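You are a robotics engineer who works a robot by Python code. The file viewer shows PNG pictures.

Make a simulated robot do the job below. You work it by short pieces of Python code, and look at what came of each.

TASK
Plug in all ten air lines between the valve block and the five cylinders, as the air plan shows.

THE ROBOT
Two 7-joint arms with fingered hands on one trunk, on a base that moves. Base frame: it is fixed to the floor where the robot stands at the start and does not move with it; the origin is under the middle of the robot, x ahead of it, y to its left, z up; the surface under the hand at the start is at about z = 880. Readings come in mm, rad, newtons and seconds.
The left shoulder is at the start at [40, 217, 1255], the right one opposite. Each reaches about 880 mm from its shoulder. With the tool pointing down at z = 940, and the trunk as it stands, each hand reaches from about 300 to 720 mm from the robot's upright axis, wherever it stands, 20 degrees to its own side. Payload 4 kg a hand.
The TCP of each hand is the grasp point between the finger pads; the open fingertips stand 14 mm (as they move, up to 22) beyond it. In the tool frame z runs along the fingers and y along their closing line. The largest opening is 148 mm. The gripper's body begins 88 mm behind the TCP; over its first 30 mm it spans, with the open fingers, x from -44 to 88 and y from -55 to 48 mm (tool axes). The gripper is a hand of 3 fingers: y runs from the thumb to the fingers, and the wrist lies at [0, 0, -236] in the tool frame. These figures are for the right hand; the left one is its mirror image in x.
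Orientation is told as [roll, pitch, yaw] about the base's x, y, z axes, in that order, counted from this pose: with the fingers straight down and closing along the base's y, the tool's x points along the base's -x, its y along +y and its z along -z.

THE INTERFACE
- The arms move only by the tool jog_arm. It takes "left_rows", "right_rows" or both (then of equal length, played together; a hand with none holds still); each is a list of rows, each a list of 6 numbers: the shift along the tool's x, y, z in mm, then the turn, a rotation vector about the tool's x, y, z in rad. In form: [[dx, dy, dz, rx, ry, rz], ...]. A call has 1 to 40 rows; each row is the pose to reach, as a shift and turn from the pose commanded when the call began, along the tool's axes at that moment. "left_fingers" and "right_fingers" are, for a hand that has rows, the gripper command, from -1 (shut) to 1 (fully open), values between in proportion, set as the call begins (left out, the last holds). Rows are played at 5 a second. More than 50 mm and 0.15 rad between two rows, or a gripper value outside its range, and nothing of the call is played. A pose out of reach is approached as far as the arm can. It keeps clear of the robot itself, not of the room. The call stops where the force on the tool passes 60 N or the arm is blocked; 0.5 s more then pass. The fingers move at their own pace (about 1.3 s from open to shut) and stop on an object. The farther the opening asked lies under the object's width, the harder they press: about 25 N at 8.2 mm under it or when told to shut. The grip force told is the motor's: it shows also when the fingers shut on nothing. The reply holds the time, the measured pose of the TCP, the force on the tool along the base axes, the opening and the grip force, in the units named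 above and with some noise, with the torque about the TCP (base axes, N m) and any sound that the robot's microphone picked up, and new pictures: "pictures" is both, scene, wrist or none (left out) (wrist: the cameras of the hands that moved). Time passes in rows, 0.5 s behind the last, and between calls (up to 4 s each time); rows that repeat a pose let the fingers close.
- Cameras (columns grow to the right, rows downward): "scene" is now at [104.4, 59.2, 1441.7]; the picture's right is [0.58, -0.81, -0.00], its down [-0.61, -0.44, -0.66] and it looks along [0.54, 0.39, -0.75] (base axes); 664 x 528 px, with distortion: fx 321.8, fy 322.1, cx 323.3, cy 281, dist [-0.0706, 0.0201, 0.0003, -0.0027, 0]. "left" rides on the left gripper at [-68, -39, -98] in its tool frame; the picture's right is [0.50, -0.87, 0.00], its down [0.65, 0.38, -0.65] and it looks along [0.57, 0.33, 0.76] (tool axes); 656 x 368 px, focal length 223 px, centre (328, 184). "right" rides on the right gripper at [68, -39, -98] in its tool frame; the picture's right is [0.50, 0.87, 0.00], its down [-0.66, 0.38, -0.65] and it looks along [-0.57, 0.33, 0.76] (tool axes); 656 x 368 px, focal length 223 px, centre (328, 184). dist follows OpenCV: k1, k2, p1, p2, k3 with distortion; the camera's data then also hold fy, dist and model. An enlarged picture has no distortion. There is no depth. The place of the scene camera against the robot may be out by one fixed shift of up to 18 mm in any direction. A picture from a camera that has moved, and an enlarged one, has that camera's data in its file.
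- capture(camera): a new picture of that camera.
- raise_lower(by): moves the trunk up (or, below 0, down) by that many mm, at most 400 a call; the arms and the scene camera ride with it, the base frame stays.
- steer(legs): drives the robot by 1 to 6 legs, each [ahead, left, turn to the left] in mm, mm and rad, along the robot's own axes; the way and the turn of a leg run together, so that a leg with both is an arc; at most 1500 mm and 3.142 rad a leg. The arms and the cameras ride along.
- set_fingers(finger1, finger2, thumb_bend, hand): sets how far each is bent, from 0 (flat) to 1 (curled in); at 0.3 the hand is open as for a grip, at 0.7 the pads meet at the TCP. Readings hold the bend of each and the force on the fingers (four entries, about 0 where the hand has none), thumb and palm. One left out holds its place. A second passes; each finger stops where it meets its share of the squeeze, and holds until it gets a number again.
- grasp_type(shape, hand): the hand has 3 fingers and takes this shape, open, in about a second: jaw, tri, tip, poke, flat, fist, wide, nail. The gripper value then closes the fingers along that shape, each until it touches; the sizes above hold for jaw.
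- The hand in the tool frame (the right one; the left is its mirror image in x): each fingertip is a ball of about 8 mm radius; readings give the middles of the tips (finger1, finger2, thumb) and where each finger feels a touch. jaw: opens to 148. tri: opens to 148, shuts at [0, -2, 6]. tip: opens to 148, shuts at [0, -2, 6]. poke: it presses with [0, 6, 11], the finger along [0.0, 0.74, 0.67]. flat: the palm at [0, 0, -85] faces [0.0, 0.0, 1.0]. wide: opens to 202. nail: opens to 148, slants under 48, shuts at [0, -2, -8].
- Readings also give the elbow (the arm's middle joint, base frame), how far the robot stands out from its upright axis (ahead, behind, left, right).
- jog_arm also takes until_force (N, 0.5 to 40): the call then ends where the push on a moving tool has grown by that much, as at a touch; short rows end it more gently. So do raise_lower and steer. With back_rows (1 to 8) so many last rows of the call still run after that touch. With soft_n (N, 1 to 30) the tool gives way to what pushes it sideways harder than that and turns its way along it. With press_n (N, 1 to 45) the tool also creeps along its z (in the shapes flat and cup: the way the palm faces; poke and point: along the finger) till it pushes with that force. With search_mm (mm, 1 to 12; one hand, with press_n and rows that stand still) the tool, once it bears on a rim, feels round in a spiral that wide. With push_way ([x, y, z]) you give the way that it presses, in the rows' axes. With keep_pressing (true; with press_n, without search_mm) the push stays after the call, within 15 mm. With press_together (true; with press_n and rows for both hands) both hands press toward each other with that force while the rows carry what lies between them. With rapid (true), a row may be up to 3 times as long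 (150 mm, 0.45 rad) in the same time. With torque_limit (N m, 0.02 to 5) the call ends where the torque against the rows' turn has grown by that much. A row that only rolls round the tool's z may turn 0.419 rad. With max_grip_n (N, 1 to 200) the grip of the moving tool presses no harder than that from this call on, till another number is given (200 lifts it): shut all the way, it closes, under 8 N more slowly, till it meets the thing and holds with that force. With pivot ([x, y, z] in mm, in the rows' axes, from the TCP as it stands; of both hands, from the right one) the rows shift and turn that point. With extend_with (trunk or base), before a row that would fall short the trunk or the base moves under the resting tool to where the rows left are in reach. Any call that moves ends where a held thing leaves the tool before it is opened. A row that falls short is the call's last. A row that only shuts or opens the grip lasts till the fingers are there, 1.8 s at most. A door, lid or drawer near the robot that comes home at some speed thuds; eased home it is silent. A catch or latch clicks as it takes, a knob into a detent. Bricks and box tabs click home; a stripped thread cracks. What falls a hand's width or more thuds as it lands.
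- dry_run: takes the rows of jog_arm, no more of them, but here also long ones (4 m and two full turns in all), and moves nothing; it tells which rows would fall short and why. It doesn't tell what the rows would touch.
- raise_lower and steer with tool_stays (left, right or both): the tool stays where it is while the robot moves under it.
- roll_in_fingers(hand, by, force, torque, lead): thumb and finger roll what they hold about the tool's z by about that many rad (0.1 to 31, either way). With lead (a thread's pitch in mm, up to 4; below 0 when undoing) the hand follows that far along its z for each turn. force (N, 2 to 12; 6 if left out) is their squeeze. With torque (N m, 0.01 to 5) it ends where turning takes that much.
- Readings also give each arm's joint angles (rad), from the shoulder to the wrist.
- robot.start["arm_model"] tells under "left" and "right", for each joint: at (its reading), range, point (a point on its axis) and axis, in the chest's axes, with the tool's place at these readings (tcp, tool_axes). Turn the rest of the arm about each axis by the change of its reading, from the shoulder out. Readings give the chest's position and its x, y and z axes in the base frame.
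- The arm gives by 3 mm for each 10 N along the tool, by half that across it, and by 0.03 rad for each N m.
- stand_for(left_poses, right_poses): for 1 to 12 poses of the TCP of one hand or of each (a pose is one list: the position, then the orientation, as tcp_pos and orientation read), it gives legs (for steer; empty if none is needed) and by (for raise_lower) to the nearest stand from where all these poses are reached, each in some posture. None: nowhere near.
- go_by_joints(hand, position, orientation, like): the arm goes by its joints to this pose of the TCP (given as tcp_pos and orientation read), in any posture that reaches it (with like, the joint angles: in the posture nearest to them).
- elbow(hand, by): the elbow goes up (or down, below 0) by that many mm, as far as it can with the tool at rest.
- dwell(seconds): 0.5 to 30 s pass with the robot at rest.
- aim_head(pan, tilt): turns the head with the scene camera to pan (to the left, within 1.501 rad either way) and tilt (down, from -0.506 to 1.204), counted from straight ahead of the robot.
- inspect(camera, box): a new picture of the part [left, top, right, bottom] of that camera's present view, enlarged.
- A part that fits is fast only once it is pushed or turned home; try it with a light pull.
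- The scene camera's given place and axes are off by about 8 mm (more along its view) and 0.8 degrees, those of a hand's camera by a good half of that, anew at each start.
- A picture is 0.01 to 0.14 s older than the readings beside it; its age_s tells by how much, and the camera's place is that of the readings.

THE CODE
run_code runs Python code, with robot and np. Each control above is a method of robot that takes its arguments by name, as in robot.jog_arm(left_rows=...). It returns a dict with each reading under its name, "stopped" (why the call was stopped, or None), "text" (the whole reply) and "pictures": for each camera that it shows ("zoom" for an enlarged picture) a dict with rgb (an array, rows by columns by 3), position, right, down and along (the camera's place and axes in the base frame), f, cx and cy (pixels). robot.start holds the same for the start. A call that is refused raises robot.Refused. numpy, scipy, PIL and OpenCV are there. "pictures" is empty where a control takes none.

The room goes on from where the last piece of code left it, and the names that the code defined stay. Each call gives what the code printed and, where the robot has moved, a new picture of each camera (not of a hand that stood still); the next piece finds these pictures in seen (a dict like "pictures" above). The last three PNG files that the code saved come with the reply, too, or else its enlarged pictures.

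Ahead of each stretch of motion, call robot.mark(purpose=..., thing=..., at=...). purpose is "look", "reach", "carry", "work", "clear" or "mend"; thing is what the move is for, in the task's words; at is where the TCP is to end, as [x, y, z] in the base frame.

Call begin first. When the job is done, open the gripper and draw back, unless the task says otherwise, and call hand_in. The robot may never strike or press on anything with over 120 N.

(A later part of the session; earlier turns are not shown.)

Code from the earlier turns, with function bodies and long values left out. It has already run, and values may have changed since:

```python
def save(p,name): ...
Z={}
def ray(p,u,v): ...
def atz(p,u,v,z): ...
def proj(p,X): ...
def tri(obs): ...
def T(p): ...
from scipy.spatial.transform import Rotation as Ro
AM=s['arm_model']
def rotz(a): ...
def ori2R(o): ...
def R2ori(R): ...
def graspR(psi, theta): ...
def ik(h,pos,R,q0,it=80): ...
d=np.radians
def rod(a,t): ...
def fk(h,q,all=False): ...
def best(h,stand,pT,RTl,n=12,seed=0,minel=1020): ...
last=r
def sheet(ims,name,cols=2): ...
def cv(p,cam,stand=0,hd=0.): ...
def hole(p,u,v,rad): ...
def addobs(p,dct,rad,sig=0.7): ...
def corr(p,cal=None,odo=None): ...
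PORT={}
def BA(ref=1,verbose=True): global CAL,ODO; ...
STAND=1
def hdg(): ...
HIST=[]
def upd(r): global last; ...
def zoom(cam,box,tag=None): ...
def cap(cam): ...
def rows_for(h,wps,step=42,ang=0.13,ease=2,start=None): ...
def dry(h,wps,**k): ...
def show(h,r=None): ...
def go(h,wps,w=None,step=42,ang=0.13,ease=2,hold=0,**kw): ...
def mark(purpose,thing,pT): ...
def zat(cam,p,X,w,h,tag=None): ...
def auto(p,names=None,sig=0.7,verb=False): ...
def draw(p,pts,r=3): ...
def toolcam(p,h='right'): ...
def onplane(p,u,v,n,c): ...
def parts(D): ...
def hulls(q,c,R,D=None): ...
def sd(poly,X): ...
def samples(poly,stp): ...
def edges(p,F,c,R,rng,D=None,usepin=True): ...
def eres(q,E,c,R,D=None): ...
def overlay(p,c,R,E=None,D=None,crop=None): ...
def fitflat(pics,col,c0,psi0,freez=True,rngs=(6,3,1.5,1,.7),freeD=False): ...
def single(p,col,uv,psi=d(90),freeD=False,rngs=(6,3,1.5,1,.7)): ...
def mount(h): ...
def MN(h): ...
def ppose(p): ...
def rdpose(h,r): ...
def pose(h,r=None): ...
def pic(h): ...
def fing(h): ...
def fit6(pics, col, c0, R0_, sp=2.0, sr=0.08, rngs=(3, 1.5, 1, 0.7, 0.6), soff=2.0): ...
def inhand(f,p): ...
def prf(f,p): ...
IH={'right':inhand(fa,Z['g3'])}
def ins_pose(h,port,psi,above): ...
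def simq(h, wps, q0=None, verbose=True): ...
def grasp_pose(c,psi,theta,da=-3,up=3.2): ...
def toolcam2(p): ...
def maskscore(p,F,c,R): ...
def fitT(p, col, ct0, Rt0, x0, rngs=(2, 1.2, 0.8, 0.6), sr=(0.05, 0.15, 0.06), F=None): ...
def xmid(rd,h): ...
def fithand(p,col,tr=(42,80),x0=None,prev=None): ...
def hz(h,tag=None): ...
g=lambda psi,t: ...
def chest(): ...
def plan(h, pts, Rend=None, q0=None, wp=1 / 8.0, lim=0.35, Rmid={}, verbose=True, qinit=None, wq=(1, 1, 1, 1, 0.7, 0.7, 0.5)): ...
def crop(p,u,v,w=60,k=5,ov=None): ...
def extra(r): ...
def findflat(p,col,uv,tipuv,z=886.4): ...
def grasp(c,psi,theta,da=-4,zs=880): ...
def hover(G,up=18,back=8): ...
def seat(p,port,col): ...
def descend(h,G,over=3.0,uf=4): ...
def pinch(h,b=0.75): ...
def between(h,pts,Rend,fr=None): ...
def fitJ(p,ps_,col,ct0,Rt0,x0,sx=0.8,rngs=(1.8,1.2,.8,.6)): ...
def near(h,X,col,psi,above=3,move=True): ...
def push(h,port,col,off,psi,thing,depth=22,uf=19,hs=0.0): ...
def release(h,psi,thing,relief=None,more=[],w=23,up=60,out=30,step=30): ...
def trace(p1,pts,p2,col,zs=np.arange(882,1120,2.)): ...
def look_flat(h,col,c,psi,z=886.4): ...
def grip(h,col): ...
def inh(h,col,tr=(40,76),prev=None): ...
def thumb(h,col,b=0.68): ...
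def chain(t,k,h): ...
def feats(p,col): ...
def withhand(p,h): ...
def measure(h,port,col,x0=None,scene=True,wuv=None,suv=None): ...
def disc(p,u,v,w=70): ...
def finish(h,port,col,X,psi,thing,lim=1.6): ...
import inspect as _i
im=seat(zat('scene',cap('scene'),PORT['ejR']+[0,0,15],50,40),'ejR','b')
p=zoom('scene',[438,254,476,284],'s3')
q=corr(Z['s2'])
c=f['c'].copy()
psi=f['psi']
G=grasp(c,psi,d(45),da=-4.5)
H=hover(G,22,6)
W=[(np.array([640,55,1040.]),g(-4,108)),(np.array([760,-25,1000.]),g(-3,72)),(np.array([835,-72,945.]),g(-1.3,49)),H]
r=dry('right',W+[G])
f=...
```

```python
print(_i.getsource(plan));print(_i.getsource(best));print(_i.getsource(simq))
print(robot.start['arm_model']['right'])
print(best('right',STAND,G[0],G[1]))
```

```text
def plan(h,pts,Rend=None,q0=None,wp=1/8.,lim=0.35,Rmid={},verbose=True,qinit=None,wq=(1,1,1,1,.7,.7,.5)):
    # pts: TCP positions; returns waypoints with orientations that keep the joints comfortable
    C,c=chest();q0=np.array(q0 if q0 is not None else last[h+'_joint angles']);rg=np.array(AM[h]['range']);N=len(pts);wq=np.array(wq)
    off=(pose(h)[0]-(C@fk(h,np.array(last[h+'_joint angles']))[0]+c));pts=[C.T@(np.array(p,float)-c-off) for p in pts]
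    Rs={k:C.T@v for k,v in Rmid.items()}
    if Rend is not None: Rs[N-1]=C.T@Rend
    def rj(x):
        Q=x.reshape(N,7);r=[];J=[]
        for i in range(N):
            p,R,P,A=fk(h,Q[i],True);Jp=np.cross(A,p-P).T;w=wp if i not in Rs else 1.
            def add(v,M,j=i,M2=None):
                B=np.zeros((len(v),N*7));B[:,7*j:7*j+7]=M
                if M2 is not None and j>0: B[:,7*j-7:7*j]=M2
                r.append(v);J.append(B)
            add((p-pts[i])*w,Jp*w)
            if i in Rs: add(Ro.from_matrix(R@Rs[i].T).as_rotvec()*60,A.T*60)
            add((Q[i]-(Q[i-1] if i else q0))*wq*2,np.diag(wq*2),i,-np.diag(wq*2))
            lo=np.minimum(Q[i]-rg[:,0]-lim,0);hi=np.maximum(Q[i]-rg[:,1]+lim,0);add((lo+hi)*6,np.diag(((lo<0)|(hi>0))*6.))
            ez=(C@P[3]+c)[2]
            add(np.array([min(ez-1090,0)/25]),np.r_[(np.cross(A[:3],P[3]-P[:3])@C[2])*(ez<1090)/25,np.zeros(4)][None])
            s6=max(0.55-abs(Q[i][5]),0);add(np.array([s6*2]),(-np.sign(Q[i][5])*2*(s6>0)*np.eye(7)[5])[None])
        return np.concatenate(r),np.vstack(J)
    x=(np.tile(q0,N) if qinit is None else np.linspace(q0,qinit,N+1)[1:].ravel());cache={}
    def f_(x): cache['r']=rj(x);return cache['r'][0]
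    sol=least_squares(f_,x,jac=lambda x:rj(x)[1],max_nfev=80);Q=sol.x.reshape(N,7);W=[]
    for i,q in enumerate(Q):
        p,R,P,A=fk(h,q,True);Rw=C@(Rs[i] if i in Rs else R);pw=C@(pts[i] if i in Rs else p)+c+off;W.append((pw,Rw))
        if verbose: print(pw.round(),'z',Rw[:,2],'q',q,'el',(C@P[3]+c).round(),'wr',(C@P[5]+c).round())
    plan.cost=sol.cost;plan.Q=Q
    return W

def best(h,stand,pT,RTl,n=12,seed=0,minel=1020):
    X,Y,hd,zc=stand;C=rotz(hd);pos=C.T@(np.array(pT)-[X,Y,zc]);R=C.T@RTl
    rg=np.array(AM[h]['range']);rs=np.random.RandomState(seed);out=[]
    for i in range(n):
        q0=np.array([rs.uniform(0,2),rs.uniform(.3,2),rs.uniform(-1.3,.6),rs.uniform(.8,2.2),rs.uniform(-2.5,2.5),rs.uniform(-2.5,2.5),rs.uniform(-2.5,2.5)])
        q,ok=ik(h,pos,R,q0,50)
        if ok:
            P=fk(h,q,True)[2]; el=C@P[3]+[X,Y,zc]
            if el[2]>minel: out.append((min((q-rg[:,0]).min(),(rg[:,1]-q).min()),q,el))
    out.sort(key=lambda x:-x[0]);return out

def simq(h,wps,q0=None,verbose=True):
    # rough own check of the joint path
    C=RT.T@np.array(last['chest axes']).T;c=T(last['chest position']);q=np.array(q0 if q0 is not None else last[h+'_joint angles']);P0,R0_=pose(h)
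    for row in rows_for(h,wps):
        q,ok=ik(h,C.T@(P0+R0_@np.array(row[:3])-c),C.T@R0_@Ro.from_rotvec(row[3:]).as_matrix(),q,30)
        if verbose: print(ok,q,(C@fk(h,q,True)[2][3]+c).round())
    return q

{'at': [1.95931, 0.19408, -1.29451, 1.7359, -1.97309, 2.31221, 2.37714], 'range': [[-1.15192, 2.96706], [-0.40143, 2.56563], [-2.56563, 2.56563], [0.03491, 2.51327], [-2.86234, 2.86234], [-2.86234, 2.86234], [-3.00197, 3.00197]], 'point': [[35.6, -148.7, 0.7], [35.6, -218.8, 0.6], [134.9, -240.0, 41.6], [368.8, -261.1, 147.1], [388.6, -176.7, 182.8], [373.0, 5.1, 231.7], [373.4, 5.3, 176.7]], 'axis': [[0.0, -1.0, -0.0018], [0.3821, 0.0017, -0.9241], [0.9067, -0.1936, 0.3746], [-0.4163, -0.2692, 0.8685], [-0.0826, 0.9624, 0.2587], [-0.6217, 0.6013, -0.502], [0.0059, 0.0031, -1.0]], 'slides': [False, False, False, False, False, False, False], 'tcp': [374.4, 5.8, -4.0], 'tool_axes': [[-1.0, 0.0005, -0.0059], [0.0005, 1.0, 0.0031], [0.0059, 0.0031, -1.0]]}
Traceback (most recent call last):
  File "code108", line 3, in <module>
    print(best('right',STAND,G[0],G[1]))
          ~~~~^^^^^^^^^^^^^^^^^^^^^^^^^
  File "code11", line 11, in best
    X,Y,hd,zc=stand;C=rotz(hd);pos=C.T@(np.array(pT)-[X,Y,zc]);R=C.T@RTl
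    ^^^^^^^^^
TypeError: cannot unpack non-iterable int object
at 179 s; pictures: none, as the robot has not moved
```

```python
C_,c_=chest();ST=(c_[0],c_[1],np.arctan2(C_[1,0],C_[0,0]),c_[2]);print(ST)
for o in best('right',ST,G[0],G[1],n=30): print(round(o[0],2),o[1],o[2].round())
print('ins')
IH0=IH['right']
for ps in(-45,-20,-70):
  E=ins_pose('right','4A',d(ps),18)
  for o in best('right',ST,E[0],E[1],n=12)[:4]: print(ps,round(o[0],2),o[1],o[2].round())
for r_ in HIST:
    if 'right_tcp_pos' in r_ and r_['right_tcp_pos'][2]<915: print(T(r_['right_tcp_pos']).round(),np.array(r_['right_joint angles']))
```

```text
(np.float64(84.5025273223061), np.float64(34.41065062074403), np.float64(0.9503843841290981), np.float64(1268.1))
0.74 [-0.33  0.89  0.41  1.77  0.73 -1.42 -1.77] [ 495. -269. 1051.]
0.74 [-0.35  0.93  0.39  1.77  0.73 -1.4  -1.73] [ 500. -274. 1062.]
0.74 [-0.15  1.58 -0.58  1.77  0.63 -1.02 -0.92] [ 594. -257. 1253.]
0.74 [ 0.47  1.58 -1.19  1.77  0.64 -1.03 -0.93] [ 593. -259. 1251.]
0.74 [ 0.52  1.58 -1.24  1.77  0.64 -1.03 -0.93] [ 593. -259. 1251.]
0.74 [ 0.59  1.58 -1.31  1.77  0.64 -1.03 -0.93] [ 593. -259. 1251.]
0.74 [-0.26  1.59 -0.48  1.77  0.63 -1.02 -0.91] [ 594. -257. 1254.]
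0.71 [-0.44  1.06  0.31  1.77  0.74 -1.33 -1.57] [ 520. -289. 1102.]
0.52 [ 1.05  0.12  1.76  1.77  0.04 -1.37  2.4 ] [ 523.  144. 1085.]
0.45 [ 0.95  0.11  1.67  1.77  0.08 -1.42  2.55] [ 509.  133. 1058.]
0.4 [ 0.91  0.11  1.63  1.77  0.1  -1.44  2.6 ] [ 504.  127. 1047.]
0.36 [ 1.5   0.32  2.21  1.77 -0.09 -1.08  1.64] [ 591.  130. 1227.]
0.14 [ 1.72  0.51  2.42  1.77 -0.06 -0.94  1.16] [ 622.   75. 1292.]
0.07 [-1.08  2.21 -0.39  1.77  0.22 -0.82  0.18] [ 642.  -79. 1342.]
ins
-45 0.51 [ 1.68  1.07 -2.05  1.28 -1.08  1.34  1.27] [ 649.  -81. 1277.]
-45 0.45 [ 0.92  1.   -0.73  1.28  2.41 -1.91 -0.62] [ 631.  -84. 1156.]
-45 0.38 [ 1.07  1.06 -1.03  1.29  2.48 -1.74 -0.74] [ 639.  -92. 1187.]
-45 0.28 [ 1.52  0.02  1.77  1.28 -0.3  -2.59 -1.63] [ 525.  211. 1245.]
-20 0.67 [ 1.25  0.86 -1.18  0.91 -1.97  2.19  0.61] [ 639.  -10. 1198.]
-20 0.4 [ 1.66  0.83 -2.16  0.91 -1.13  1.79  0.6 ] [ 643.    5. 1276.]
-20 0.19 [ 1.2   0.84 -1.06  0.91  2.68 -2.26 -0.93] [ 636.   -8. 1189.]
-20 0.13 [ 1.28  0.86 -1.25  0.91  2.73 -2.15 -1.02] [ 640.  -10. 1203.]
-70 0.78 [ 0.57  1.02 -0.34  1.62  2.08 -1.7  -0.18] [ 609. -133. 1116.]
-70 0.72 [ 1.57  1.26 -1.84  1.62 -1.32  0.98  2.03] [ 640. -147. 1261.]
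-70 0.71 [ 0.81  1.19 -0.8   1.62  2.15 -1.37 -0.33] [ 627. -152. 1176.]
-70 0.32 [ 1.49 -0.09  1.74  1.62 -0.12 -2.54 -1.45] [ 494.  234. 1237.]
[842. 260. 904.] [ 1.12  1.05 -1.53  0.89 -0.76  0.82 -1.62]
[842. 257. 900.] [ 1.1   1.03 -1.52  0.87 -0.76  0.83 -1.64]
[844. 258. 898.] [ 1.1   1.03 -1.51  0.86 -0.75  0.83 -1.64]
[802. -87. 902.] [ 1.6   1.11 -2.31  1.32 -2.42  1.93  2.04]
[802. -86. 901.] [ 1.59  1.11 -2.31  1.32 -2.41  1.92  2.04]
[800. -88. 898.] [ 1.59  1.12 -2.31  1.32 -2.41  1.92  2.04]
[802. -88. 900.] [ 1.59  1.12 -2.31  1.32 -2.42  1.92  2.04]
[802. -88. 900.] [ 1.59  1.12 -2.31  1.32 -2.42  1.92  2.04]
[725.  10. 902.] [ 1.44  1.01 -1.97  1.35 -2.48  2.29  2.15]
[726.   8. 902.] [ 1.44  1.01 -1.97  1.35 -2.48  2.29  2.15]
[793. 268. 898.] [ 1.03  1.13 -1.41  1.22 -1.1   0.63 -1.17]
[793. 267. 898.] [ 1.03  1.12 -1.41  1.22 -1.1   0.63 -1.17]
[793. 268. 898.] [ 1.03  1.12 -1.41  1.22 -1.1   0.63 -1.17]
[767. -85. 904.] [ 1.48  1.33 -2.1   1.79 -2.81  1.94  1.98]
[767. -85. 903.] [ 1.48  1.33 -2.1   1.78 -2.81  1.94  1.98]
[767. -84. 904.] [ 1.48  1.33 -2.1   1.79 -2.81  1.94  1.98]
[767. -85. 903.] [ 1.48  1.33 -2.1   1.78 -2.81  1.94  1.98]
[767. -85. 903.] [ 1.48  1.33 -2.1   1.78 -2.81  1.94  1.98]
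[ 475. -120.  908.] [ 1.45  1.75 -2.17  2.   -1.64  1.59 -2.73]
[ 471. -117.  907.] [ 1.47  1.82 -2.17  2.01 -1.57  1.51 -2.63]
[ 472. -116.  905.] [ 1.46  1.81 -2.18  2.01 -1.56  1.48 -2.63]
[ 471. -116.  901.] [ 1.46  1.81 -2.19  2.01 -1.55  1.47 -2.62]
[ 471. -116.  899.] [ 1.46  1.81 -2.2   2.   -1.55  1.46 -2.64]
[ 471. -118.  901.] [ 1.43  1.74 -2.17  2.   -1.59  1.53 -2.71]
[ 471. -119.  902.] [ 1.43  1.75 -2.17  2.   -1.6   1.53 -2.71]
[ 470. -120.  902.] [ 1.42  1.74 -2.17  2.   -1.61  1.54 -2.72]
[ 470. -119.  900.] [ 1.42  1.73 -2.17  2.   -1.61  1.53 -2.72]
[ 470. -120.  900.] [ 1.42  1.73 -2.18  2.   -1.6   1.53 -2.72]
[ 470. -120.  900.] [ 1.42  1.73 -2.18  2.   -1.6   1.53 -2.72]
[ 470. -120.  900.] [ 1.42  1.73 -2.18  2.   -1.6   1.53 -2.72]
at 179 s; pictures: none, as the robot has not moved
```

```python
def sols(h,pT,R,ST=None,n=40,seed=1,minel=1040):
    if ST is None:
        C_,c_=chest();ST=(c_[0],c_[1],np.arctan2(C_[1,0],C_[0,0]),c_[2])
    X,Y,hd,zc=ST;C=rotz(hd);pos=C.T@(np.array(pT)-[X,Y,zc]);Rl=C.T@R;rg=np.array(AM[h]['range']);rs=np.random.RandomState(seed);out={1:None,-1:None}
    for i in range(n):
        q0=np.array([rs.uniform(0,2),rs.uniform(.6,1.8),rs.uniform(-2.3,.3),rs.uniform(.8,2.2),rs.uniform(-2.7,2.7),rs.uniform(-2.2,2.2),rs.uniform(-2.5,2.5)])
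        q,ok=ik(h,pos,Rl,q0,50)
        if ok:
            el=C@fk(h,q,True)[2][3]+[X,Y,zc];m=min((q-rg[:,0]).min(),(rg[:,1]-q).min());s=int(np.sign(q[5]))
            if el[2]>minel and q[2]<0.8 and (out[s] is None or m>out[s][0]): out[s]=(m,q,el)
    return out
def rep(nm,h,P,R,**k):
    o=sols(h,P,R,**k);print(nm,*[('| %+d m %.2f %s el%d'%(s,v[0],v[1],v[2][2]) if v else '| %+d none'%s) for s,v in o.items()])
for t in(45,52): rep('b3 t%d'%t,'right',*grasp(c,psi,d(t)))
rep('o3L','right',*grasp([776,200,886],d(88),d(45)))
rep('o3R','right',*grasp([777,-230,886],d(-90),d(45)))
rep('b4N','right',*grasp([503,-165,886],d(180),d(45)))
rep('b4F','right',*grasp([945,-134,886],d(-75),d(45)))
for pt,ps in [('4A',-45),('4B',-45),('5A',-45),('5B',-60),('ejF',-30),('ejF',-60),('ejF',-90),('taR',-20),('taR',-50),('taF',-30),('taF',-70)]:
    rep(pt+' %d'%ps,'right',*ins_pose('right',pt,d(ps),10))
```

```text
b3 t45 | +1 none | -1 m 0.75 [ 0.85  1.58 -1.57  1.77  0.64 -1.03 -0.94] el1249
b3 t52 | +1 none | -1 m 0.71 [-0.27  1.54 -0.5   1.8   0.46 -1.14 -0.75] el1236
o3L | +1 m 1.12 [ 0.83  1.27 -1.25  1.39 -1.18  0.61 -1.12] el1184 | -1 m 0.54 [ 0.91  1.28 -1.36  1.39  2.33 -0.58  2.29] el1191
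o3R | +1 m 0.30 [ 1.29  1.44 -1.95  1.4  -2.56  1.92  2.01] el1235 | -1 m 0.88 [ 0.99  1.44 -1.61  1.4   1.8  -1.98  0.12] el1225
b4N | +1 m 0.10 [-1.05  2.15 -0.64  1.81 -0.22  0.95  2.63] el1339 | -1 m 0.29 [ 1.02  1.75 -1.89  1.81  2.57 -1.5   1.08] el1279
b4F | +1 none | -1 none
4A -45 | +1 m 1.24 [ 1.19  1.08 -1.27  1.28 -1.57  1.61  1.34] el1205 | -1 m 0.52 [ 0.75  0.8  -0.25  1.28  2.34 -2.32 -0.37] el1098
4B -45 | +1 m 1.16 [ 1.11  1.17 -1.18  1.35 -1.58  1.63  1.32] el1203 | -1 m 0.47 [ 0.67  0.89 -0.23  1.35  2.39 -2.28 -0.4 ] el1101
5A -45 | +1 m 1.10 [ 0.84  1.2  -0.82  1.41 -1.73  1.76  1.29] el1182 | -1 m 0.42 [ 0.57  0.97 -0.2   1.41  2.44 -2.24 -0.44] el1107
5B -60 | +1 m 0.89 [ 0.32  1.29 -0.3   1.62 -1.72  1.58  1.62] el1173 | -1 m 0.55 [ 0.24  1.09  0.03  1.62  2.31 -1.93 -0.38] el1111
ejF -30 | +1 m 0.22 [-0.74  1.76  0.24  2.3  -1.35  0.91  1.69] el1303 | -1 m 0.22 [-0.05  1.33 -0.15  2.3   2.26 -1.49 -0.58] el1175
ejF -60 | +1 none | -1 none
ejF -90 | +1 none | -1 none
taR -20 | +1 m 1.11 [ 1.24  0.88 -1.33  1.41 -1.66  1.72  1.23] el1191 | -1 m 0.40 [ 1.    0.8  -0.9   1.4   2.46 -2.01 -0.65] el1138
taR -50 | +1 m 0.76 [ 0.71  0.9  -0.59  1.76 -2.08  1.71  1.89] el1101 | -1 m 0.75 [ 0.79  0.96 -0.75  1.76  2.11 -1.58 -0.27] el1124
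taF -30 | +1 m 0.63 [ 1.26  0.95 -1.47  1.88 -1.61  1.26  1.92] el1200 | -1 m 0.63 [ 1.1   0.93 -1.23  1.88  2.2  -1.41 -0.44] el1167
taF -70 | +1 m 0.06 [ 0.79  0.98 -0.95  2.28 -2.36  1.34  2.94] el1124 | -1 m 0.23 [ 0.58  0.86 -0.65  2.28  1.62 -1.59  0.56] el1072
at 179 s; pictures: none, as the robot has not moved
```

```python
def jpath(h,q1,q0=None,n=10,verbose=True):
    C,c=chest();q0=np.array(last[h+'_joint angles'] if q0 is None else q0);out=[]
    for t in np.linspace(0,1,n+1):
        q=q0+t*(np.array(q1)-q0);p,R,P,A=fk(h,q,True);out.append((C@p+c,C@R))
        if verbose: print('%.1f'%t,(C@p+c).round(),'z',(C@R)[:,2],'wr',(C@P[5]+c).round(),'el',(C@P[3]+c).round(),'cam',(C@(p+R@[68 if h=='right' else -68,-39,-98])+c).round())
    return out
def ikT(h,P,R,q0):
    C,c=chest();return ik(h,C.T@(np.array(P)-c),C.T@R,np.array(q0,float),60)
Hh=hover(G,45,25)
q1,ok=ikT('right',*Hh,[1.0,1.58,-1.6,1.77,.64,-1.03,-.94]);print(q1,ok)
_=jpath('right',q1)
```

```text
[ 0.99  1.68 -1.61  1.95  0.74 -1.16 -0.97] True
0.0 [ 571.   88. 1041.] z [-0.6   0.01 -0.8 ] wr [ 712.   85. 1230.] el [ 630. -182. 1249.] cam [ 655.   15. 1100.]
0.1 [ 563.  123. 1038.] z [-0.63  0.22 -0.75] wr [ 711.   71. 1214.] el [ 625. -193. 1247.] cam [ 655.   44. 1068.]
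0.2 [ 564.  162. 1045.] z [-0.61  0.45 -0.65] wr [ 709.   56. 1198.] el [ 621. -205. 1247.] cam [ 657.   77. 1050.]
0.3 [ 583.  197. 1057.] z [-0.52  0.66 -0.54] wr [ 706.   41. 1184.] el [ 616. -216. 1247.] cam [ 669.  106. 1044.]
0.4 [ 620.  221. 1068.] z [-0.35  0.83 -0.43] wr [ 703.   25. 1170.] el [ 611. -227. 1248.] cam [ 694.  122. 1045.]
0.5 [ 672.  227. 1070.] z [-0.12  0.92 -0.37] wr [ 699.    9. 1158.] el [ 606. -237. 1250.] cam [ 729.  117. 1046.]
0.6 [ 731.  209. 1059.] z [ 0.16  0.92 -0.37] wr [ 695.   -7. 1147.] el [ 600. -247. 1253.] cam [ 766.   89. 1043.]
0.7 [ 787.  166. 1035.] z [ 0.41  0.8  -0.43] wr [ 689.  -23. 1136.] el [ 594. -257. 1256.] cam [ 795.   41. 1037.]
0.8 [ 827.   99. 1002.] z [ 0.61  0.59 -0.53] wr [ 684.  -40. 1127.] el [ 588. -266. 1261.] cam [ 809.  -22. 1033.]
0.9 [845.  15. 970.] z [ 0.71  0.31 -0.63] wr [ 677.  -57. 1119.] el [ 582. -275. 1266.] cam [ 807.  -87. 1034.]
1.0 [837. -78. 946.] z [ 0.71 -0.02 -0.71] wr [ 671.  -74. 1113.] el [ 576. -284. 1272.] cam [ 794. -145. 1043.]
at 179 s; pictures: none, as the robot has not moved
```

```python
pts=[[600,90,1048],[635,92,1055],[672,88,1058],[710,78,1055],[748,60,1045],[782,35,1028],[810,3,1003],[830,-32,973],[845,-62,945],H[0]]
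qH,ok=ikT('right',*H,q1)
W=plan('right',pts,H[1],qinit=qH);print(plan.cost)
r=dry('right',W+[G])
```

```text
[ 600.   90. 1048.] z [-0.57  0.29 -0.76] q [ 1.34  1.5  -1.44  1.76 -1.43  1.72  0.64] el [ 609. -231. 1259.] wr [ 737.   16. 1231.]
[ 635.   92. 1055.] z [-0.47  0.54 -0.7 ] q [ 1.31  1.62 -1.47  1.73 -1.2   1.43  0.46] el [ 589. -266. 1267.] wr [ 747.  -40. 1223.]
[ 672.   88. 1058.] z [-0.31  0.71 -0.63] q [ 1.26  1.71 -1.51  1.73 -0.97  1.15  0.28] el [ 570. -292. 1276.] wr [ 746.  -85. 1208.]
[ 710.   78. 1055.] z [-0.12  0.82 -0.57] q [ 1.21  1.77 -1.55  1.74 -0.74  0.87  0.1 ] el [ 555. -309. 1284.] wr [ 739. -119. 1191.]
[ 748.   60. 1045.] z [ 0.09  0.84 -0.53] q [ 1.15  1.82 -1.6   1.76 -0.5   0.59 -0.08] el [ 545. -319. 1291.] wr [ 727. -143. 1173.]
[ 782.   35. 1028.] z [ 0.3   0.79 -0.53] q [ 1.1   1.84 -1.64  1.79 -0.26  0.32 -0.27] el [ 539. -324. 1297.] wr [ 713. -157. 1156.]
[ 810.    3. 1003.] z [ 0.6   0.58 -0.56] q [ 1.06  1.84 -1.68  1.95 -0.01 -0.3  -0.45] el [ 540. -324. 1299.] wr [ 671. -138. 1137.]
[830. -32. 973.] z [ 0.68  0.39 -0.62] q [ 1.03  1.8  -1.7   1.94  0.23 -0.55 -0.63] el [ 550. -314. 1292.] wr [ 671. -129. 1121.]
[845. -62. 945.] z [ 0.72  0.19 -0.67] q [ 1.02  1.73 -1.7   1.9   0.47 -0.8  -0.81] el [ 565. -298. 1280.] wr [ 678. -111. 1106.]
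[856. -78. 923.] z [ 0.71 -0.02 -0.71] q [ 1.02  1.64 -1.68  1.83  0.69 -1.06 -0.99] el [ 583. -274. 1262.] wr [ 691.  -80. 1092.]
2.2067664006483985
24 every row is in reach
right fingertips at the last pose, as now bent (base frame): [[856.0, 124.0, 891.0], [848.0, 159.0, 891.0], [873.0, 147.0, 912.0]]
at 179 s; pictures: scene
```

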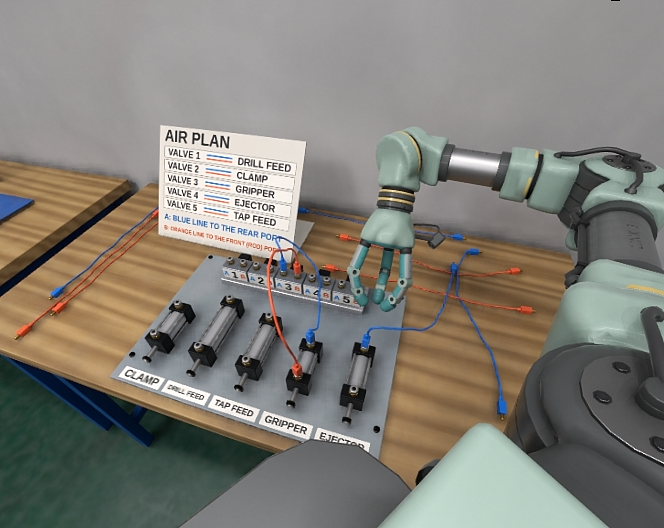

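```python
mark('reach','blue line, second plug (for valve 4A)',H[0]);go('right',W,w=28)
f=look_flat('right','b',c,psi);fing('right');print(pose('right')[0]-H[0])
```

```text
stop None t 185.2 p [856.   -77.62 924.55] z [ 0.7  -0.01 -0.71] F [-0.08 -0.29 -0.4 ] w 27.2 0.0 q [-0.38  1.75 -0.46  1.84  0.61 -0.96 -0.75] el [ 601. -234. 1306.] ch 1265.2 {}
plug [864.67 -79.6  886.4 ] psi -2.5 rms 0.22 [88] moved [-0.96 -1.03]
tips [[18.6, 10.6, 5.3], [-19.9, 10.5, 6.2], [-0.3, -21.6, 5.8]] bend [0.63, 0.62, 0.62] ff [0.0, 0.1, 0.1, 0.1, 0.0, 0.1] touch None
[-0.19  0.74  1.49]
at 185 s; pictures: scene, right, a.png
```

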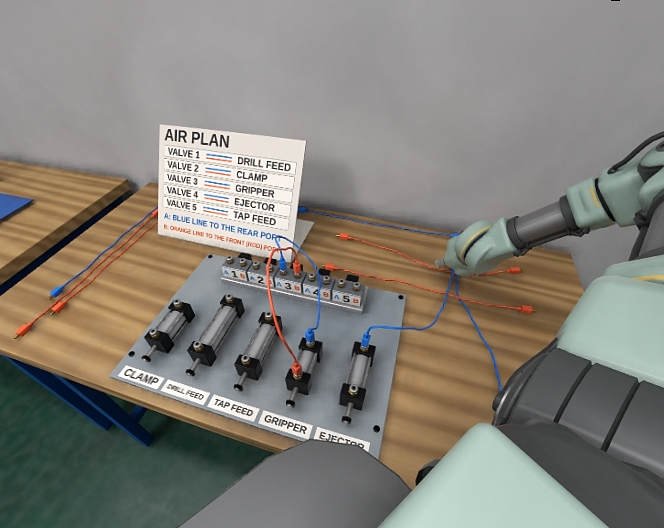

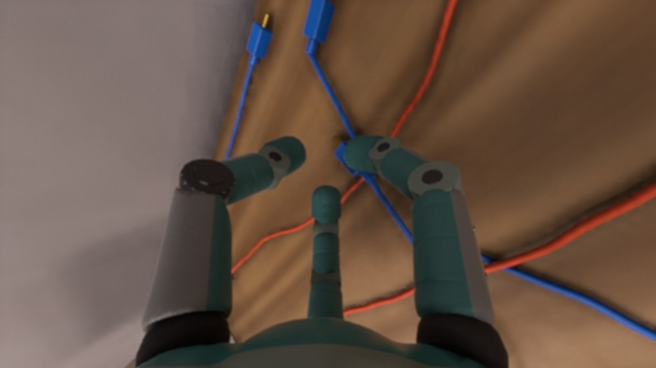

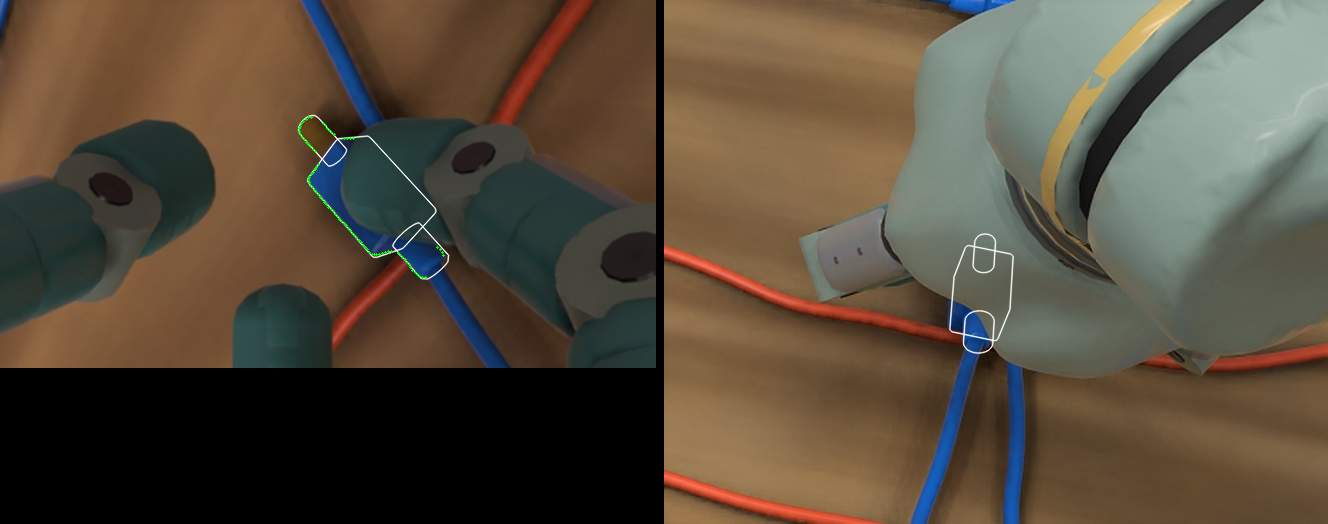

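```python
f6=fit6([Z['lf'],Z['s3']],'b',f['c'],f['R']);print(f6['c'],f6['R'])
sheet([overlay(Z['lf'],f6['c'],f6['R']),overlay(Z['s3'],f6['c'],f6['R']),zoom('right',[300,100,480,280],'t')],'a.png')
```

```text
[865.89 -78.23 883.88] [[ 1.    0.02  0.05]
 [-0.02  1.    0.02]
 [-0.05 -0.02  1.  ]]
at 185 s; pictures: a.png
```

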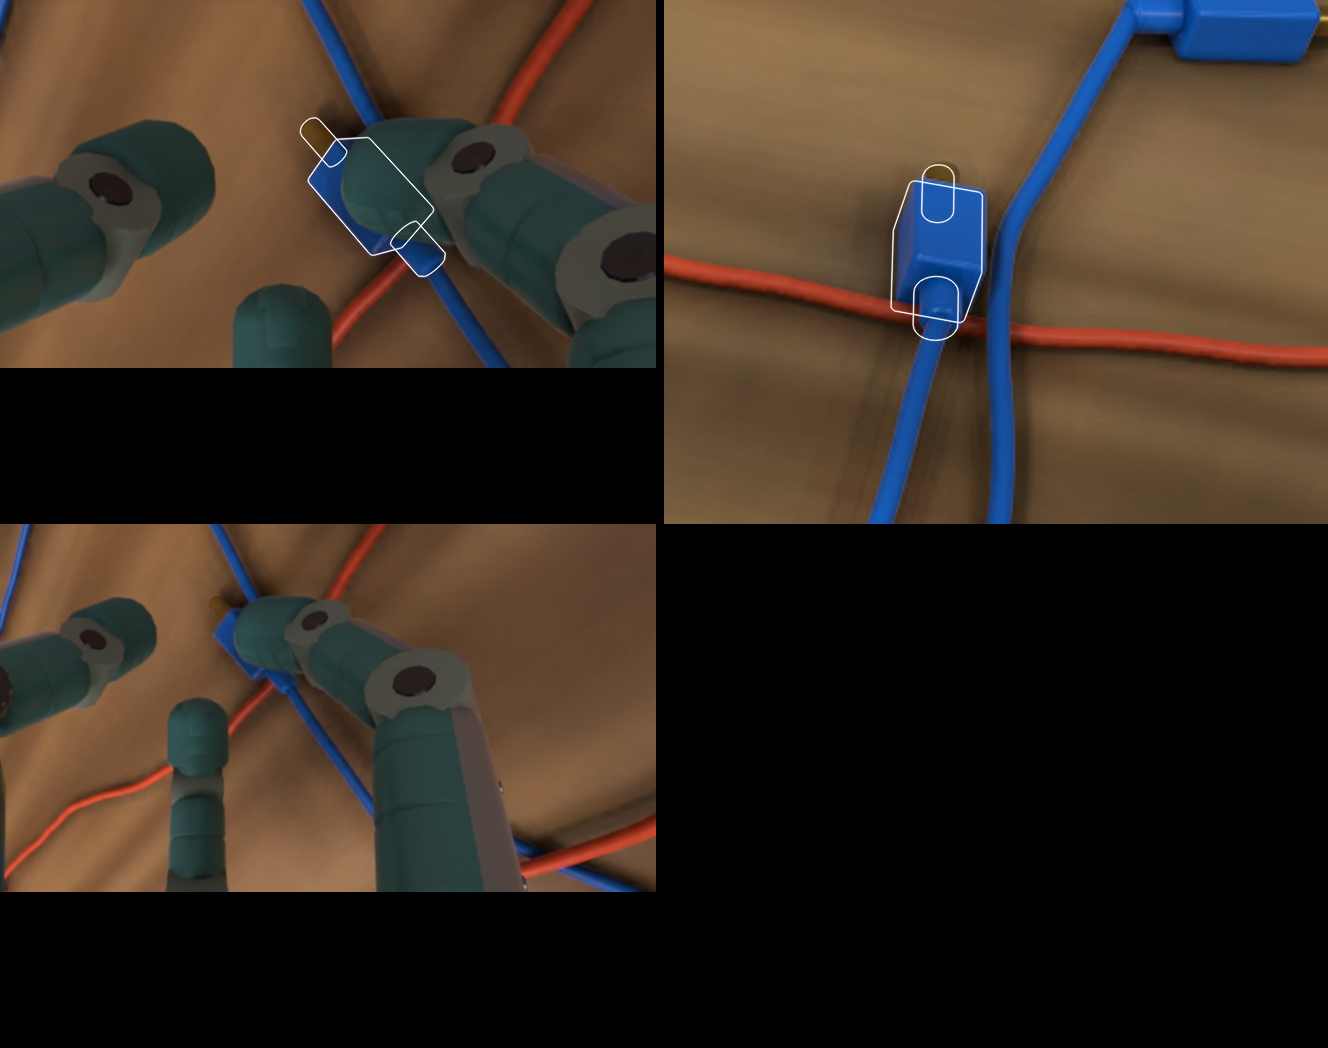

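```python
for k,t in enumerate([[19,10.5,6],[-19,10.5,6],[0,-21,6]]): print(np.round(chain(np.array(t,float),k,'right'),1))
print(np.round(chain(np.array([12,6.,5]),0,'right'),1))
q=corr(Z['s2'])
o1p=np.array([atz(q,*uv,882) for uv in [(0,247),(60,270),(110,293),(170,308),(250,325),(350,345),(430,348),(510,355),(590,347),(660,337)]])
print(o1p-c)
```

```text
[[ 19.   10.5   6. ]
 [ 29.4  16.5 -10. ]
 [ 43.4  25.  -38. ]
 [ 34.6  20.  -85. ]]
[[-19.   10.5   6. ]
 [-29.4  16.5 -10. ]
 [-43.4  25.  -38. ]
 [-34.6  20.  -85. ]]
[[  0.  -21.    6. ]
 [  0.  -33.  -10. ]
 [  0.  -49.9 -38. ]
 [  0.  -40.  -85. ]]
[[ 12.    6.    5. ]
 [ 22.4  12.  -11. ]
 [ 41.4  23.9 -38. ]
 [ 34.6  20.  -85. ]]
[[  -1.15   85.5    -4.4 ]
 [  -6.76   67.06   -4.4 ]
 [ -13.09   51.86   -4.4 ]
 [ -14.92   34.13   -4.4 ]
 [ -15.99   10.83   -4.4 ]
 [ -16.75  -17.9    -4.4 ]
 [ -11.62  -40.75   -4.4 ]
 [  -8.28  -63.45   -4.4 ]
 [   1.73  -86.48   -4.4 ]
 [  11.89 -106.85   -4.4 ]]
at 185 s; pictures: none, as the robot has not moved
```

```python
def descend(h,G,over=3.0,uf=4,w=None):
    P,R=pose(h)
    rows=rows_for(h,[(G[0]+[0,0,3],G[1])],step=5,ang=0.05,ease=0)
    n=len(rows);rows+=[list(np.r_[np.array(rows[-1][:3])+R.T@np.array([0,0,-(3+over)*k/2]),rows[-1][3:]]) for k in(1,2)]
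    rows=[[float(x) for x in r_] for r_ in rows];kw={} if w is None else {h+'_fingers':-1+2*w/148}
    r=upd(robot.jog_arm(**{h+'_rows':rows},**kw,until_force=uf));show(h);fing(h);print('off',pose(h)[0]-G[0]);return r
def graspr(c,psi,theta,da,roll,zs=880):
    P,R=grasp(c,psi,theta,da,zs);a=rotz(psi)[:,0];Q=Ro.from_rotvec(a*roll).as_matrix();o=P+R@np.array([0,7.5,6.0])
    return o+Q@(P-o),Q@R
c=np.array([865.3,-78.9,886.4]);psi=d(-2)
G=graspr(c,psi,d(44),-3.5,d(-6))
mark('reach','blue line, second plug (for valve 4A)',G[0]);descend('right',G,over=4.5,uf=3,w=22)
P,R=pose('right');print([ (P+R@np.array(t)-[c[0],c[1],880]).round(1) for t in last['right_fingertips']])
sheet([hz('right','t')],'a.png')
```

```text
stop stopped in row 7 (right hand): the force on the tool changed by as much as was asked; the commanded pose now lies on the row's line, as far along as the tool got t 187.3 p [863.94 -77.11 901.28] z [ 0.69 -0.1  -0.72] F [-0.2  -0.77  2.  ] w 21.1 0.0 q [-0.42  1.46 -0.12  1.76  0.79 -1.24 -1.16] el [ 584. -263. 1214.] ch 1262.9 {}
tips [[15.8, 7.7, 5.9], [-15.7, 9.1, 6.2], [-0.2, -18.9, 5.7]] bend [0.64, 0.65, 0.65] ff [0.0, 0.0, 0.0, 0.0, 0.0, 0.1] touch None
off [0.88 0.71 0.32]
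[array([ -3.4, -14.9,  13.5]), array([-3.1, 16.3,  8.9]), array([16.2,  2.3, 30.2])]
at 187 s; pictures: scene, right, a.png
```

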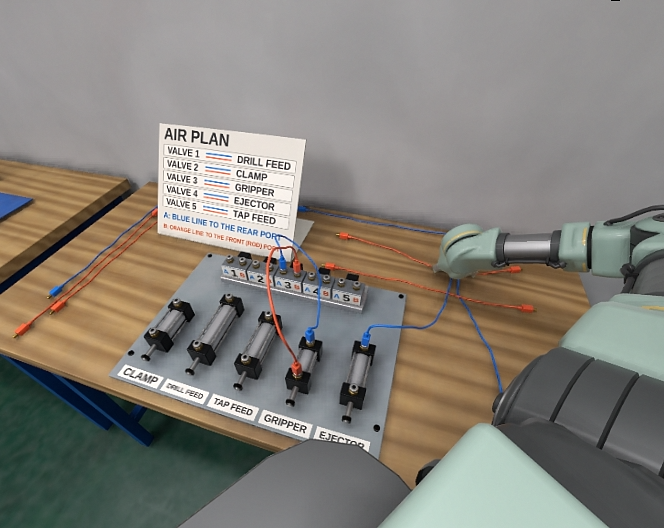

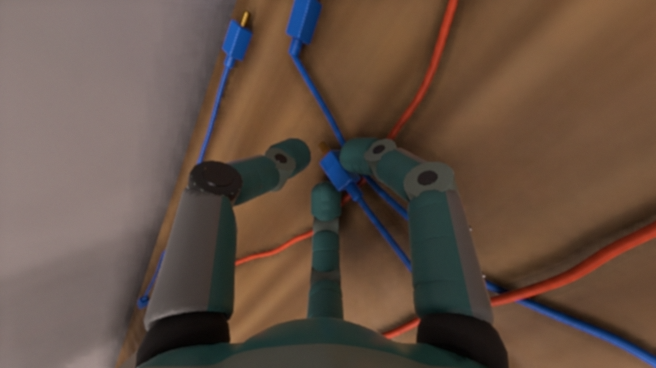

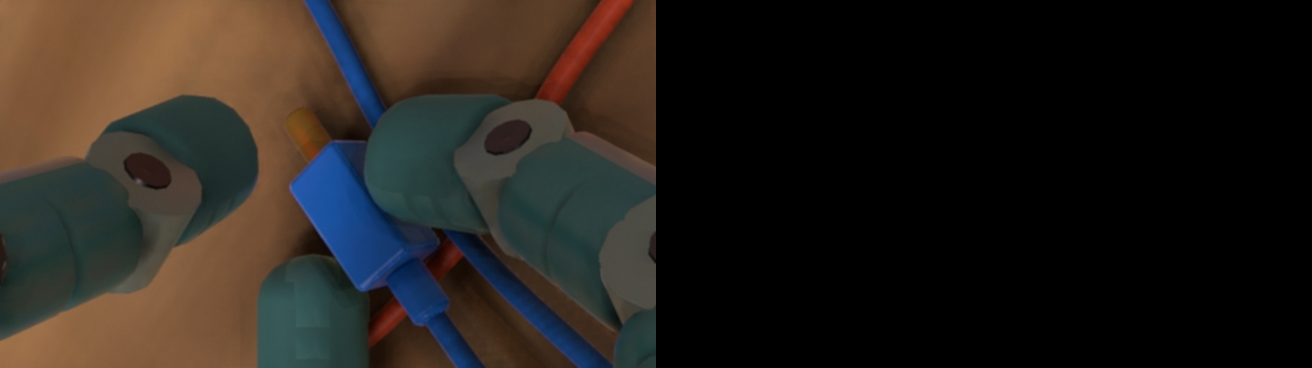

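```python
f6=fit6([Z['t']],'b',c,np.stack([rotz(psi)[:,0],rotz(psi)[:,1],[0,0,1]],1),sp=3);print(f6['c'],f6['R'],f6['sd'],f6['rms'],f6['n'])
P,R=pose('right');print([ (f6['R'].T@(P+R@np.array(t)-f6['c'])).round(1) for t in last['right_fingertips']])
# two wrist views together
Fs=[Z['t'],Z['lf']];f7=fitflat(Fs,'b',c,psi,freez=True,rngs=(3,2,1.2,.8));print(f7['c'],f7['psi'],f7['rms'])
print(last['text'])
sheet([overlay(Z['t'],f6['c'],f6['R'],f6['Es'][0]),zat('scene',cap('scene'),c+[0,0,20],120,96)],'a.png')
```

```text
[866.67 -78.67 884.3 ] [[ 0.99  0.16  0.02]
 [-0.16  0.99 -0.  ]
 [-0.02 -0.    1.  ]] [0.18 0.24 0.5  0.02 0.02 0.01] 0.10354943026000606 [118]
[array([ -2.5, -15.7,   9.1]), array([-7.1, 15.1,  4.4]), array([13.8,  4.4, 26.2])]
[866.75 -78.43 883.96] -0.16752912427701588 0.308335965599277
clock: 187.3
left_tcp_pos: [-184.5, 505.7, 1184.5]
left_orientation: [0.0, 0.002, 1.207]
left_ft_force: [-0.1, 0.3, 0.6]
left_wrist_torque: [0.0, 0.01, 0.0]
left_grip_width: 148.0
left_gripper_force: 0.1
left_shape: jaw
left_bend: [0.3, 0.3, 0.3]
left_finger forces: [0.1, 0.0, 0.0, 0.1, 0.1, 0.0]
left_fingertips: [[-70.7, 41.2, 6.7], [71.4, 40.7, 6.3], [0.2, -82.0, 6.8]]
left_joint angles: [-0.101, 2.054, 0.284, 2.101, -1.618, 1.765, -1.518]
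left_elbow: [-401.3, 322.6, 1436.4]
right_tcp_pos: [854.9, 143.8, 901.0]
right_orientation: [-0.768, 0.108, 1.787]
right_ft_force: [0.0, -0.8, 2.0]
right_wrist_torque: [0.02, 0.03, 0.0]
right_grip_width: 21.1
right_gripper_force: 0.0
right_shape: jaw
right_bend: [0.64, 0.65, 0.65]
right_finger forces: [0.0, 0.0, 0.0, 0.0, 0.0, 0.1]
right_fingertips: [[15.8, 7.7, 5.9], [-15.7, 9.1, 6.2], [-0.2, -18.9, 5.7]]
right_joint angles: [-0.422, 1.461, -0.117, 1.759, 0.792, -1.241, -1.161]
right_elbow: [631.0, -107.5, 1214.3]
right joints allow a turn about the tool's z of: [6.283, -1.92]
trunk travel left (down, up): [-433.0, 73.0]
robot x, y, heading: [71.8, 51.4, 1.206]
stands out: [429.0, 276.0, 616.0, 728.0]
chest position: [71.8, 54.7, 1262.9]
chest axes: [[0.3575, 0.9339, -0.0023], [-0.9339, 0.3575, 0.0005], [0.0013, 0.002, 1.0]]
head pan, tilt: [-0.658, 0.799]
stopped in row 7 (right hand): the force on the tool changed by as much as was asked; the commanded pose now lies on the row's line, as far along as the tool got
at 187 s; pictures: a.png
```

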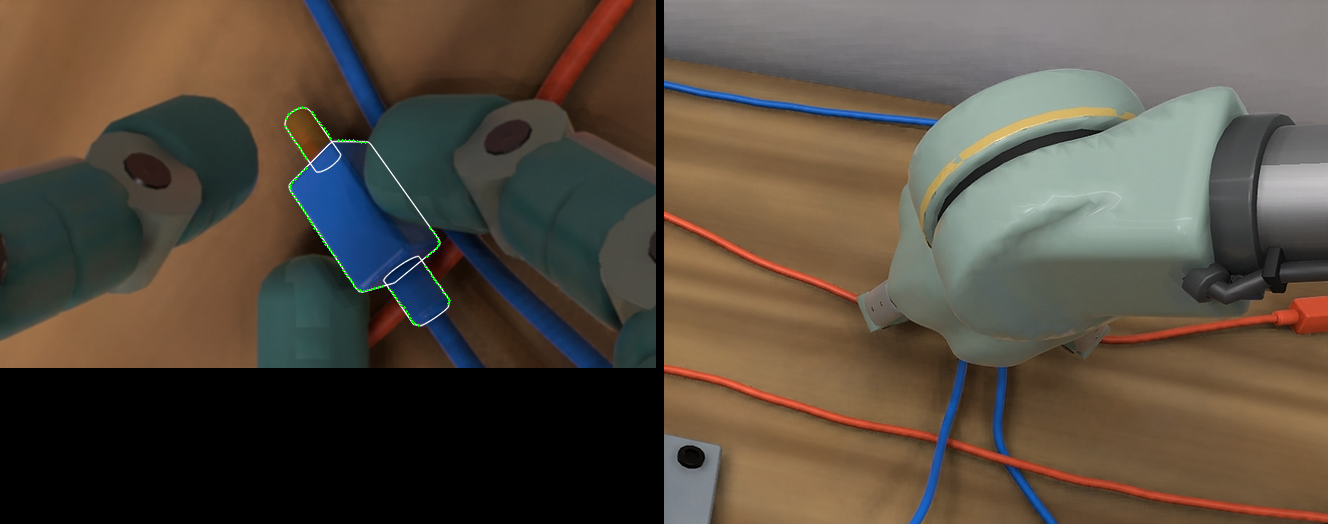

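```python
for r_ in HIST:
    if 'right_tcp_pos' in r_ and r_['right_tcp_pos'][2]<910:
        P,R=rdpose('right',r_);print(r_['clock'],(r_.get('stopped') or '')[:18],P.round(1),'F',r_['right_ft_force'],'ff',r_['right_finger forces'][:2],'tipz',[round((P+R@np.array(t))[2]-880,1) for t in r_['right_fingertips'][:2]],'w',r_['right_grip_width'],r_.get('right_touch') )
print([k for k in last.keys()]);print(IH)
```

```text
13.6  [841.6 259.8 904.3] F [-0.3, 0.1, -0.3] ff [0.0, 0.0] tipz [np.float64(11.5), np.float64(11.2)] w 28.0 None
15.5 stopped in row 7 ( [842.3 257.5 899.9] F [-0.6, -0.5, 1.8] ff [1.3, 1.0] tipz [np.float64(8.7), np.float64(8.1)] w 27.1 [[21.1, 17.8, 11.3], [-22.4, 18.5, 11.9], None]
17.6  [843.6 258.3 898. ] F [-0.3, 0.5, 2.2] ff [17.7, 17.5] tipz [np.float64(11.3), np.float64(11.9)] w 5.7 [[6.0, 4.4, 4.9], [-7.4, 3.8, 5.4], [0.2, 0.1, 6.0]]
31.0  [802.1 -87.1 902.4] F [0.9, 0.2, 1.7] ff [0.0, 0.0] tipz [np.float64(11.5), np.float64(9.9)] w 28.1 None
31.8  [801.8 -85.9 901.3] F [-1.2, 3.6, 8.2] ff [0.0, 0.0] tipz [np.float64(12.0), np.float64(10.1)] w 27.2 None
33.5  [800.4 -87.8 898.2] F [-0.3, 0.7, 0.3] ff [4.9, 5.1] tipz [np.float64(12.7), np.float64(12.0)] w 13.0 [[7.2, 2.6, 4.8], [-6.5, 4.5, 4.5], [-0.2, -2.8, 6.9]]
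34.4 stopped in row 2 ( [802.3 -88.4 900.2] F [-0.2, 0.0, 3.9] ff [0.9, 0.7] tipz [np.float64(12.0), np.float64(10.6)] w 13.5 [[6.0, 5.9, 6.0], [-6.8, 7.0, 6.2], None]
36.2  [802.3 -88.  899.7] F [-0.8, 0.6, 2.8] ff [4.9, 4.8] tipz [np.float64(11.8), np.float64(9.9)] w 6.2 [[5.6, 3.1, 8.3], [-6.8, 4.1, 8.3], None]
93.2 stopped in row 6 ( [725.4   9.8 901.9] F [0.6, -1.4, 3.7] ff [3.4, 0.0] tipz [np.float64(11.5), np.float64(10.0)] w 27.9 [[33.1, 24.1, -2.9], None, None]
94.3  [726.4   7.6 902.5] F [0.1, 0.3, 0.9] ff [6.1, 6.1] tipz [np.float64(14.3), np.float64(18.7)] w 16.3 [[9.3, 5.0, 5.3], [-3.9, 3.1, 5.5], None]
112.4  [792.9 267.6 898.4] F [0.7, -0.4, 2.3] ff [1.6, 1.4] tipz [np.float64(7.7), np.float64(6.6)] w 28.3 [[18.4, 14.6, 12.6], [-16.5, 14.8, 14.3], None]
113.3  [793.  267.4 898.4] F [0.1, -0.8, -0.4] ff [3.6, 3.5] tipz [np.float64(11.6), np.float64(11.7)] w 7.6 [[6.4, 5.1, 3.3], [-7.0, 4.2, 3.7], None]
114.3  [793.3 267.6 898.3] F [-0.3, 0.3, -0.3] ff [9.7, 9.6] tipz [np.float64(14.8), np.float64(15.3)] w 4.5 [[5.9, 2.4, 3.4], [-7.0, 2.2, 2.9], [0.5, -8.1, 11.1]]
130.0  [766.7 -84.6 903.8] F [0.0, -0.3, 1.2] ff [0.0, 0.0] tipz [np.float64(11.7), np.float64(12.5)] w 29.2 None
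131.0  [766.9 -84.8 903.3] F [-0.6, 1.0, -0.5] ff [12.0, 12.0] tipz [np.float64(18.3), np.float64(21.8)] w 14.5 [[8.0, 4.4, 3.6], [-5.7, 1.6, 2.5], None]
132.1  [766.9 -84.4 904. ] F [-0.1, 0.5, 2.6] ff [11.6, 11.2] tipz [np.float64(16.0), np.float64(18.9)] w 4.3 [[8.4, 7.0, 3.1], [-5.2, 5.1, 3.7], [0.1, -1.0, 8.5]]
133.8  [766.9 -84.8 903.3] F [1.2, -0.4, 0.9] ff [11.4, 11.3] tipz [np.float64(18.0), np.float64(20.7)] w 8.4 [[9.2, 4.8, 2.6], [-4.4, 3.7, 3.2], [0.0, -7.1, 10.7]]
134.8  [766.9 -84.8 903.3] F [0.1, -0.1, 0.2] ff [11.3, 11.3] tipz [np.float64(18.0), np.float64(20.7)] w 14.8 [[8.8, 4.6, 1.8], [-5.1, 2.8, 3.5], None]
155.3 stopped in row 6 ( [ 474.9 -120.3  907.7] F [-0.6, -0.4, 2.8] ff [0.1, 2.1] tipz [np.float64(15.3), np.float64(16.1)] w 28.4 [None, [-33.3, 23.1, -1.9], None]
156.3  [ 471.5 -116.5  907.4] F [0.1, 0.2, 0.6] ff [0.1, 0.9] tipz [np.float64(15.2), np.float64(14.0)] w 28.6 [None, [-33.3, 26.7, -3.7], None]
157.7 stopped in row 3 ( [ 471.6 -115.5  905.2] F [-0.8, -1.1, 1.5] ff [0.0, 2.8] tipz [np.float64(13.0), np.float64(13.3)] w 28.3 [None, [-35.9, 28.5, -12.2], None]
158.7  [ 470.6 -115.7  901. ] F [-1.4, 0.7, 7.1] ff [0.1, 7.2] tipz [np.float64(8.8), np.float64(11.5)] w 28.4 [None, [-35.6, 26.2, -11.0], None]
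159.7  [ 471.  -115.9  899.4] F [1.2, -0.3, -0.2] ff [9.0, 9.0] tipz [np.float64(21.0), np.float64(13.9)] w 9.2 [[2.4, 0.9, 3.8], [-10.5, 2.1, 3.5], None]
161.1  [ 471.3 -118.2  901.4] F [-0.4, -0.4, 0.3] ff [1.1, 1.4] tipz [np.float64(22.1), np.float64(15.8)] w 24.8 [[2.7, 0.7, 0.3], [-9.4, 1.5, 4.0], None]
162.5  [ 471.3 -118.6  901.7] F [-0.4, 0.2, -1.0] ff [0.0, 0.1] tipz [np.float64(15.4), np.float64(12.8)] w 22.5 None
163.8  [ 470.4 -119.5  901.6] F [-0.5, -0.5, -0.9] ff [0.0, 0.0] tipz [np.float64(9.4), np.float64(9.7)] w 29.5 None
164.3  [ 469.8 -119.   900.4] F [0.8, 1.3, 2.6] ff [1.0, 1.4] tipz [np.float64(9.7), np.float64(10.2)] w 29.6 [[15.8, 13.8, 15.2], [-16.4, 14.5, 14.8], None]
165.2  [ 470.2 -120.1  899.7] F [0.6, 0.2, -1.2] ff [2.4, 2.5] tipz [np.float64(11.2), np.float64(11.6)] w 16.5 [[7.6, 7.6, 6.1], [-6.3, 5.5, 4.6], None]
166.1  [ 470.3 -120.1  899.8] F [0.2, -0.5, 0.3] ff [9.0, 9.0] tipz [np.float64(15.9), np.float64(16.4)] w 12.1 [[7.5, 2.0, 2.7], [-6.2, 1.5, 2.9], None]
167.0  [ 470.2 -120.1  899.8] F [-0.2, 0.0, -0.6] ff [9.2, 9.4] tipz [np.float64(13.6), np.float64(14.3)] w 4.0 [[7.9, 4.5, 3.1], [-6.1, 3.0, 4.4], [0.3, -4.7, 11.1]]
187.3 stopped in row 7 ( [863.5 -76.3 901. ] F [0.0, -0.8, 2.0] ff [0.0, 0.0] tipz [np.float64(13.2), np.float64(8.6)] w 21.1 None
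['stopped', 'text', 'clock', 'left_tcp_pos', 'left_orientation', 'left_ft_force', 'left_wrist_torque', 'left_grip_width', 'left_gripper_force', 'left_shape', 'left_bend', 'left_finger forces', 'left_fingertips', 'left_joint angles', 'left_elbow', 'right_tcp_pos', 'right_orientation', 'right_ft_force', 'right_wrist_torque', 'right_grip_width', 'right_gripper_force', 'right_shape', 'right_bend', 'right_finger forces', 'right_fingertips', 'right_joint angles', 'right_elbow', "right joints allow a turn about the tool's z of", 'trunk travel left (down, up)', 'robot x, y, heading', 'stands out', 'chest position', 'chest axes', 'head pan, tilt', 'stopped in row 7 (right hand)', 'pictures']
{'right': (array([-0.18,  3.63, 11.02]), array([[-0.05, -1.  ,  0.  ],
       [-0.6 ,  0.03, -0.8 ],
       [ 0.8 , -0.04, -0.6 ]]))}
at 187 s; pictures: none, as the robot has not moved
```

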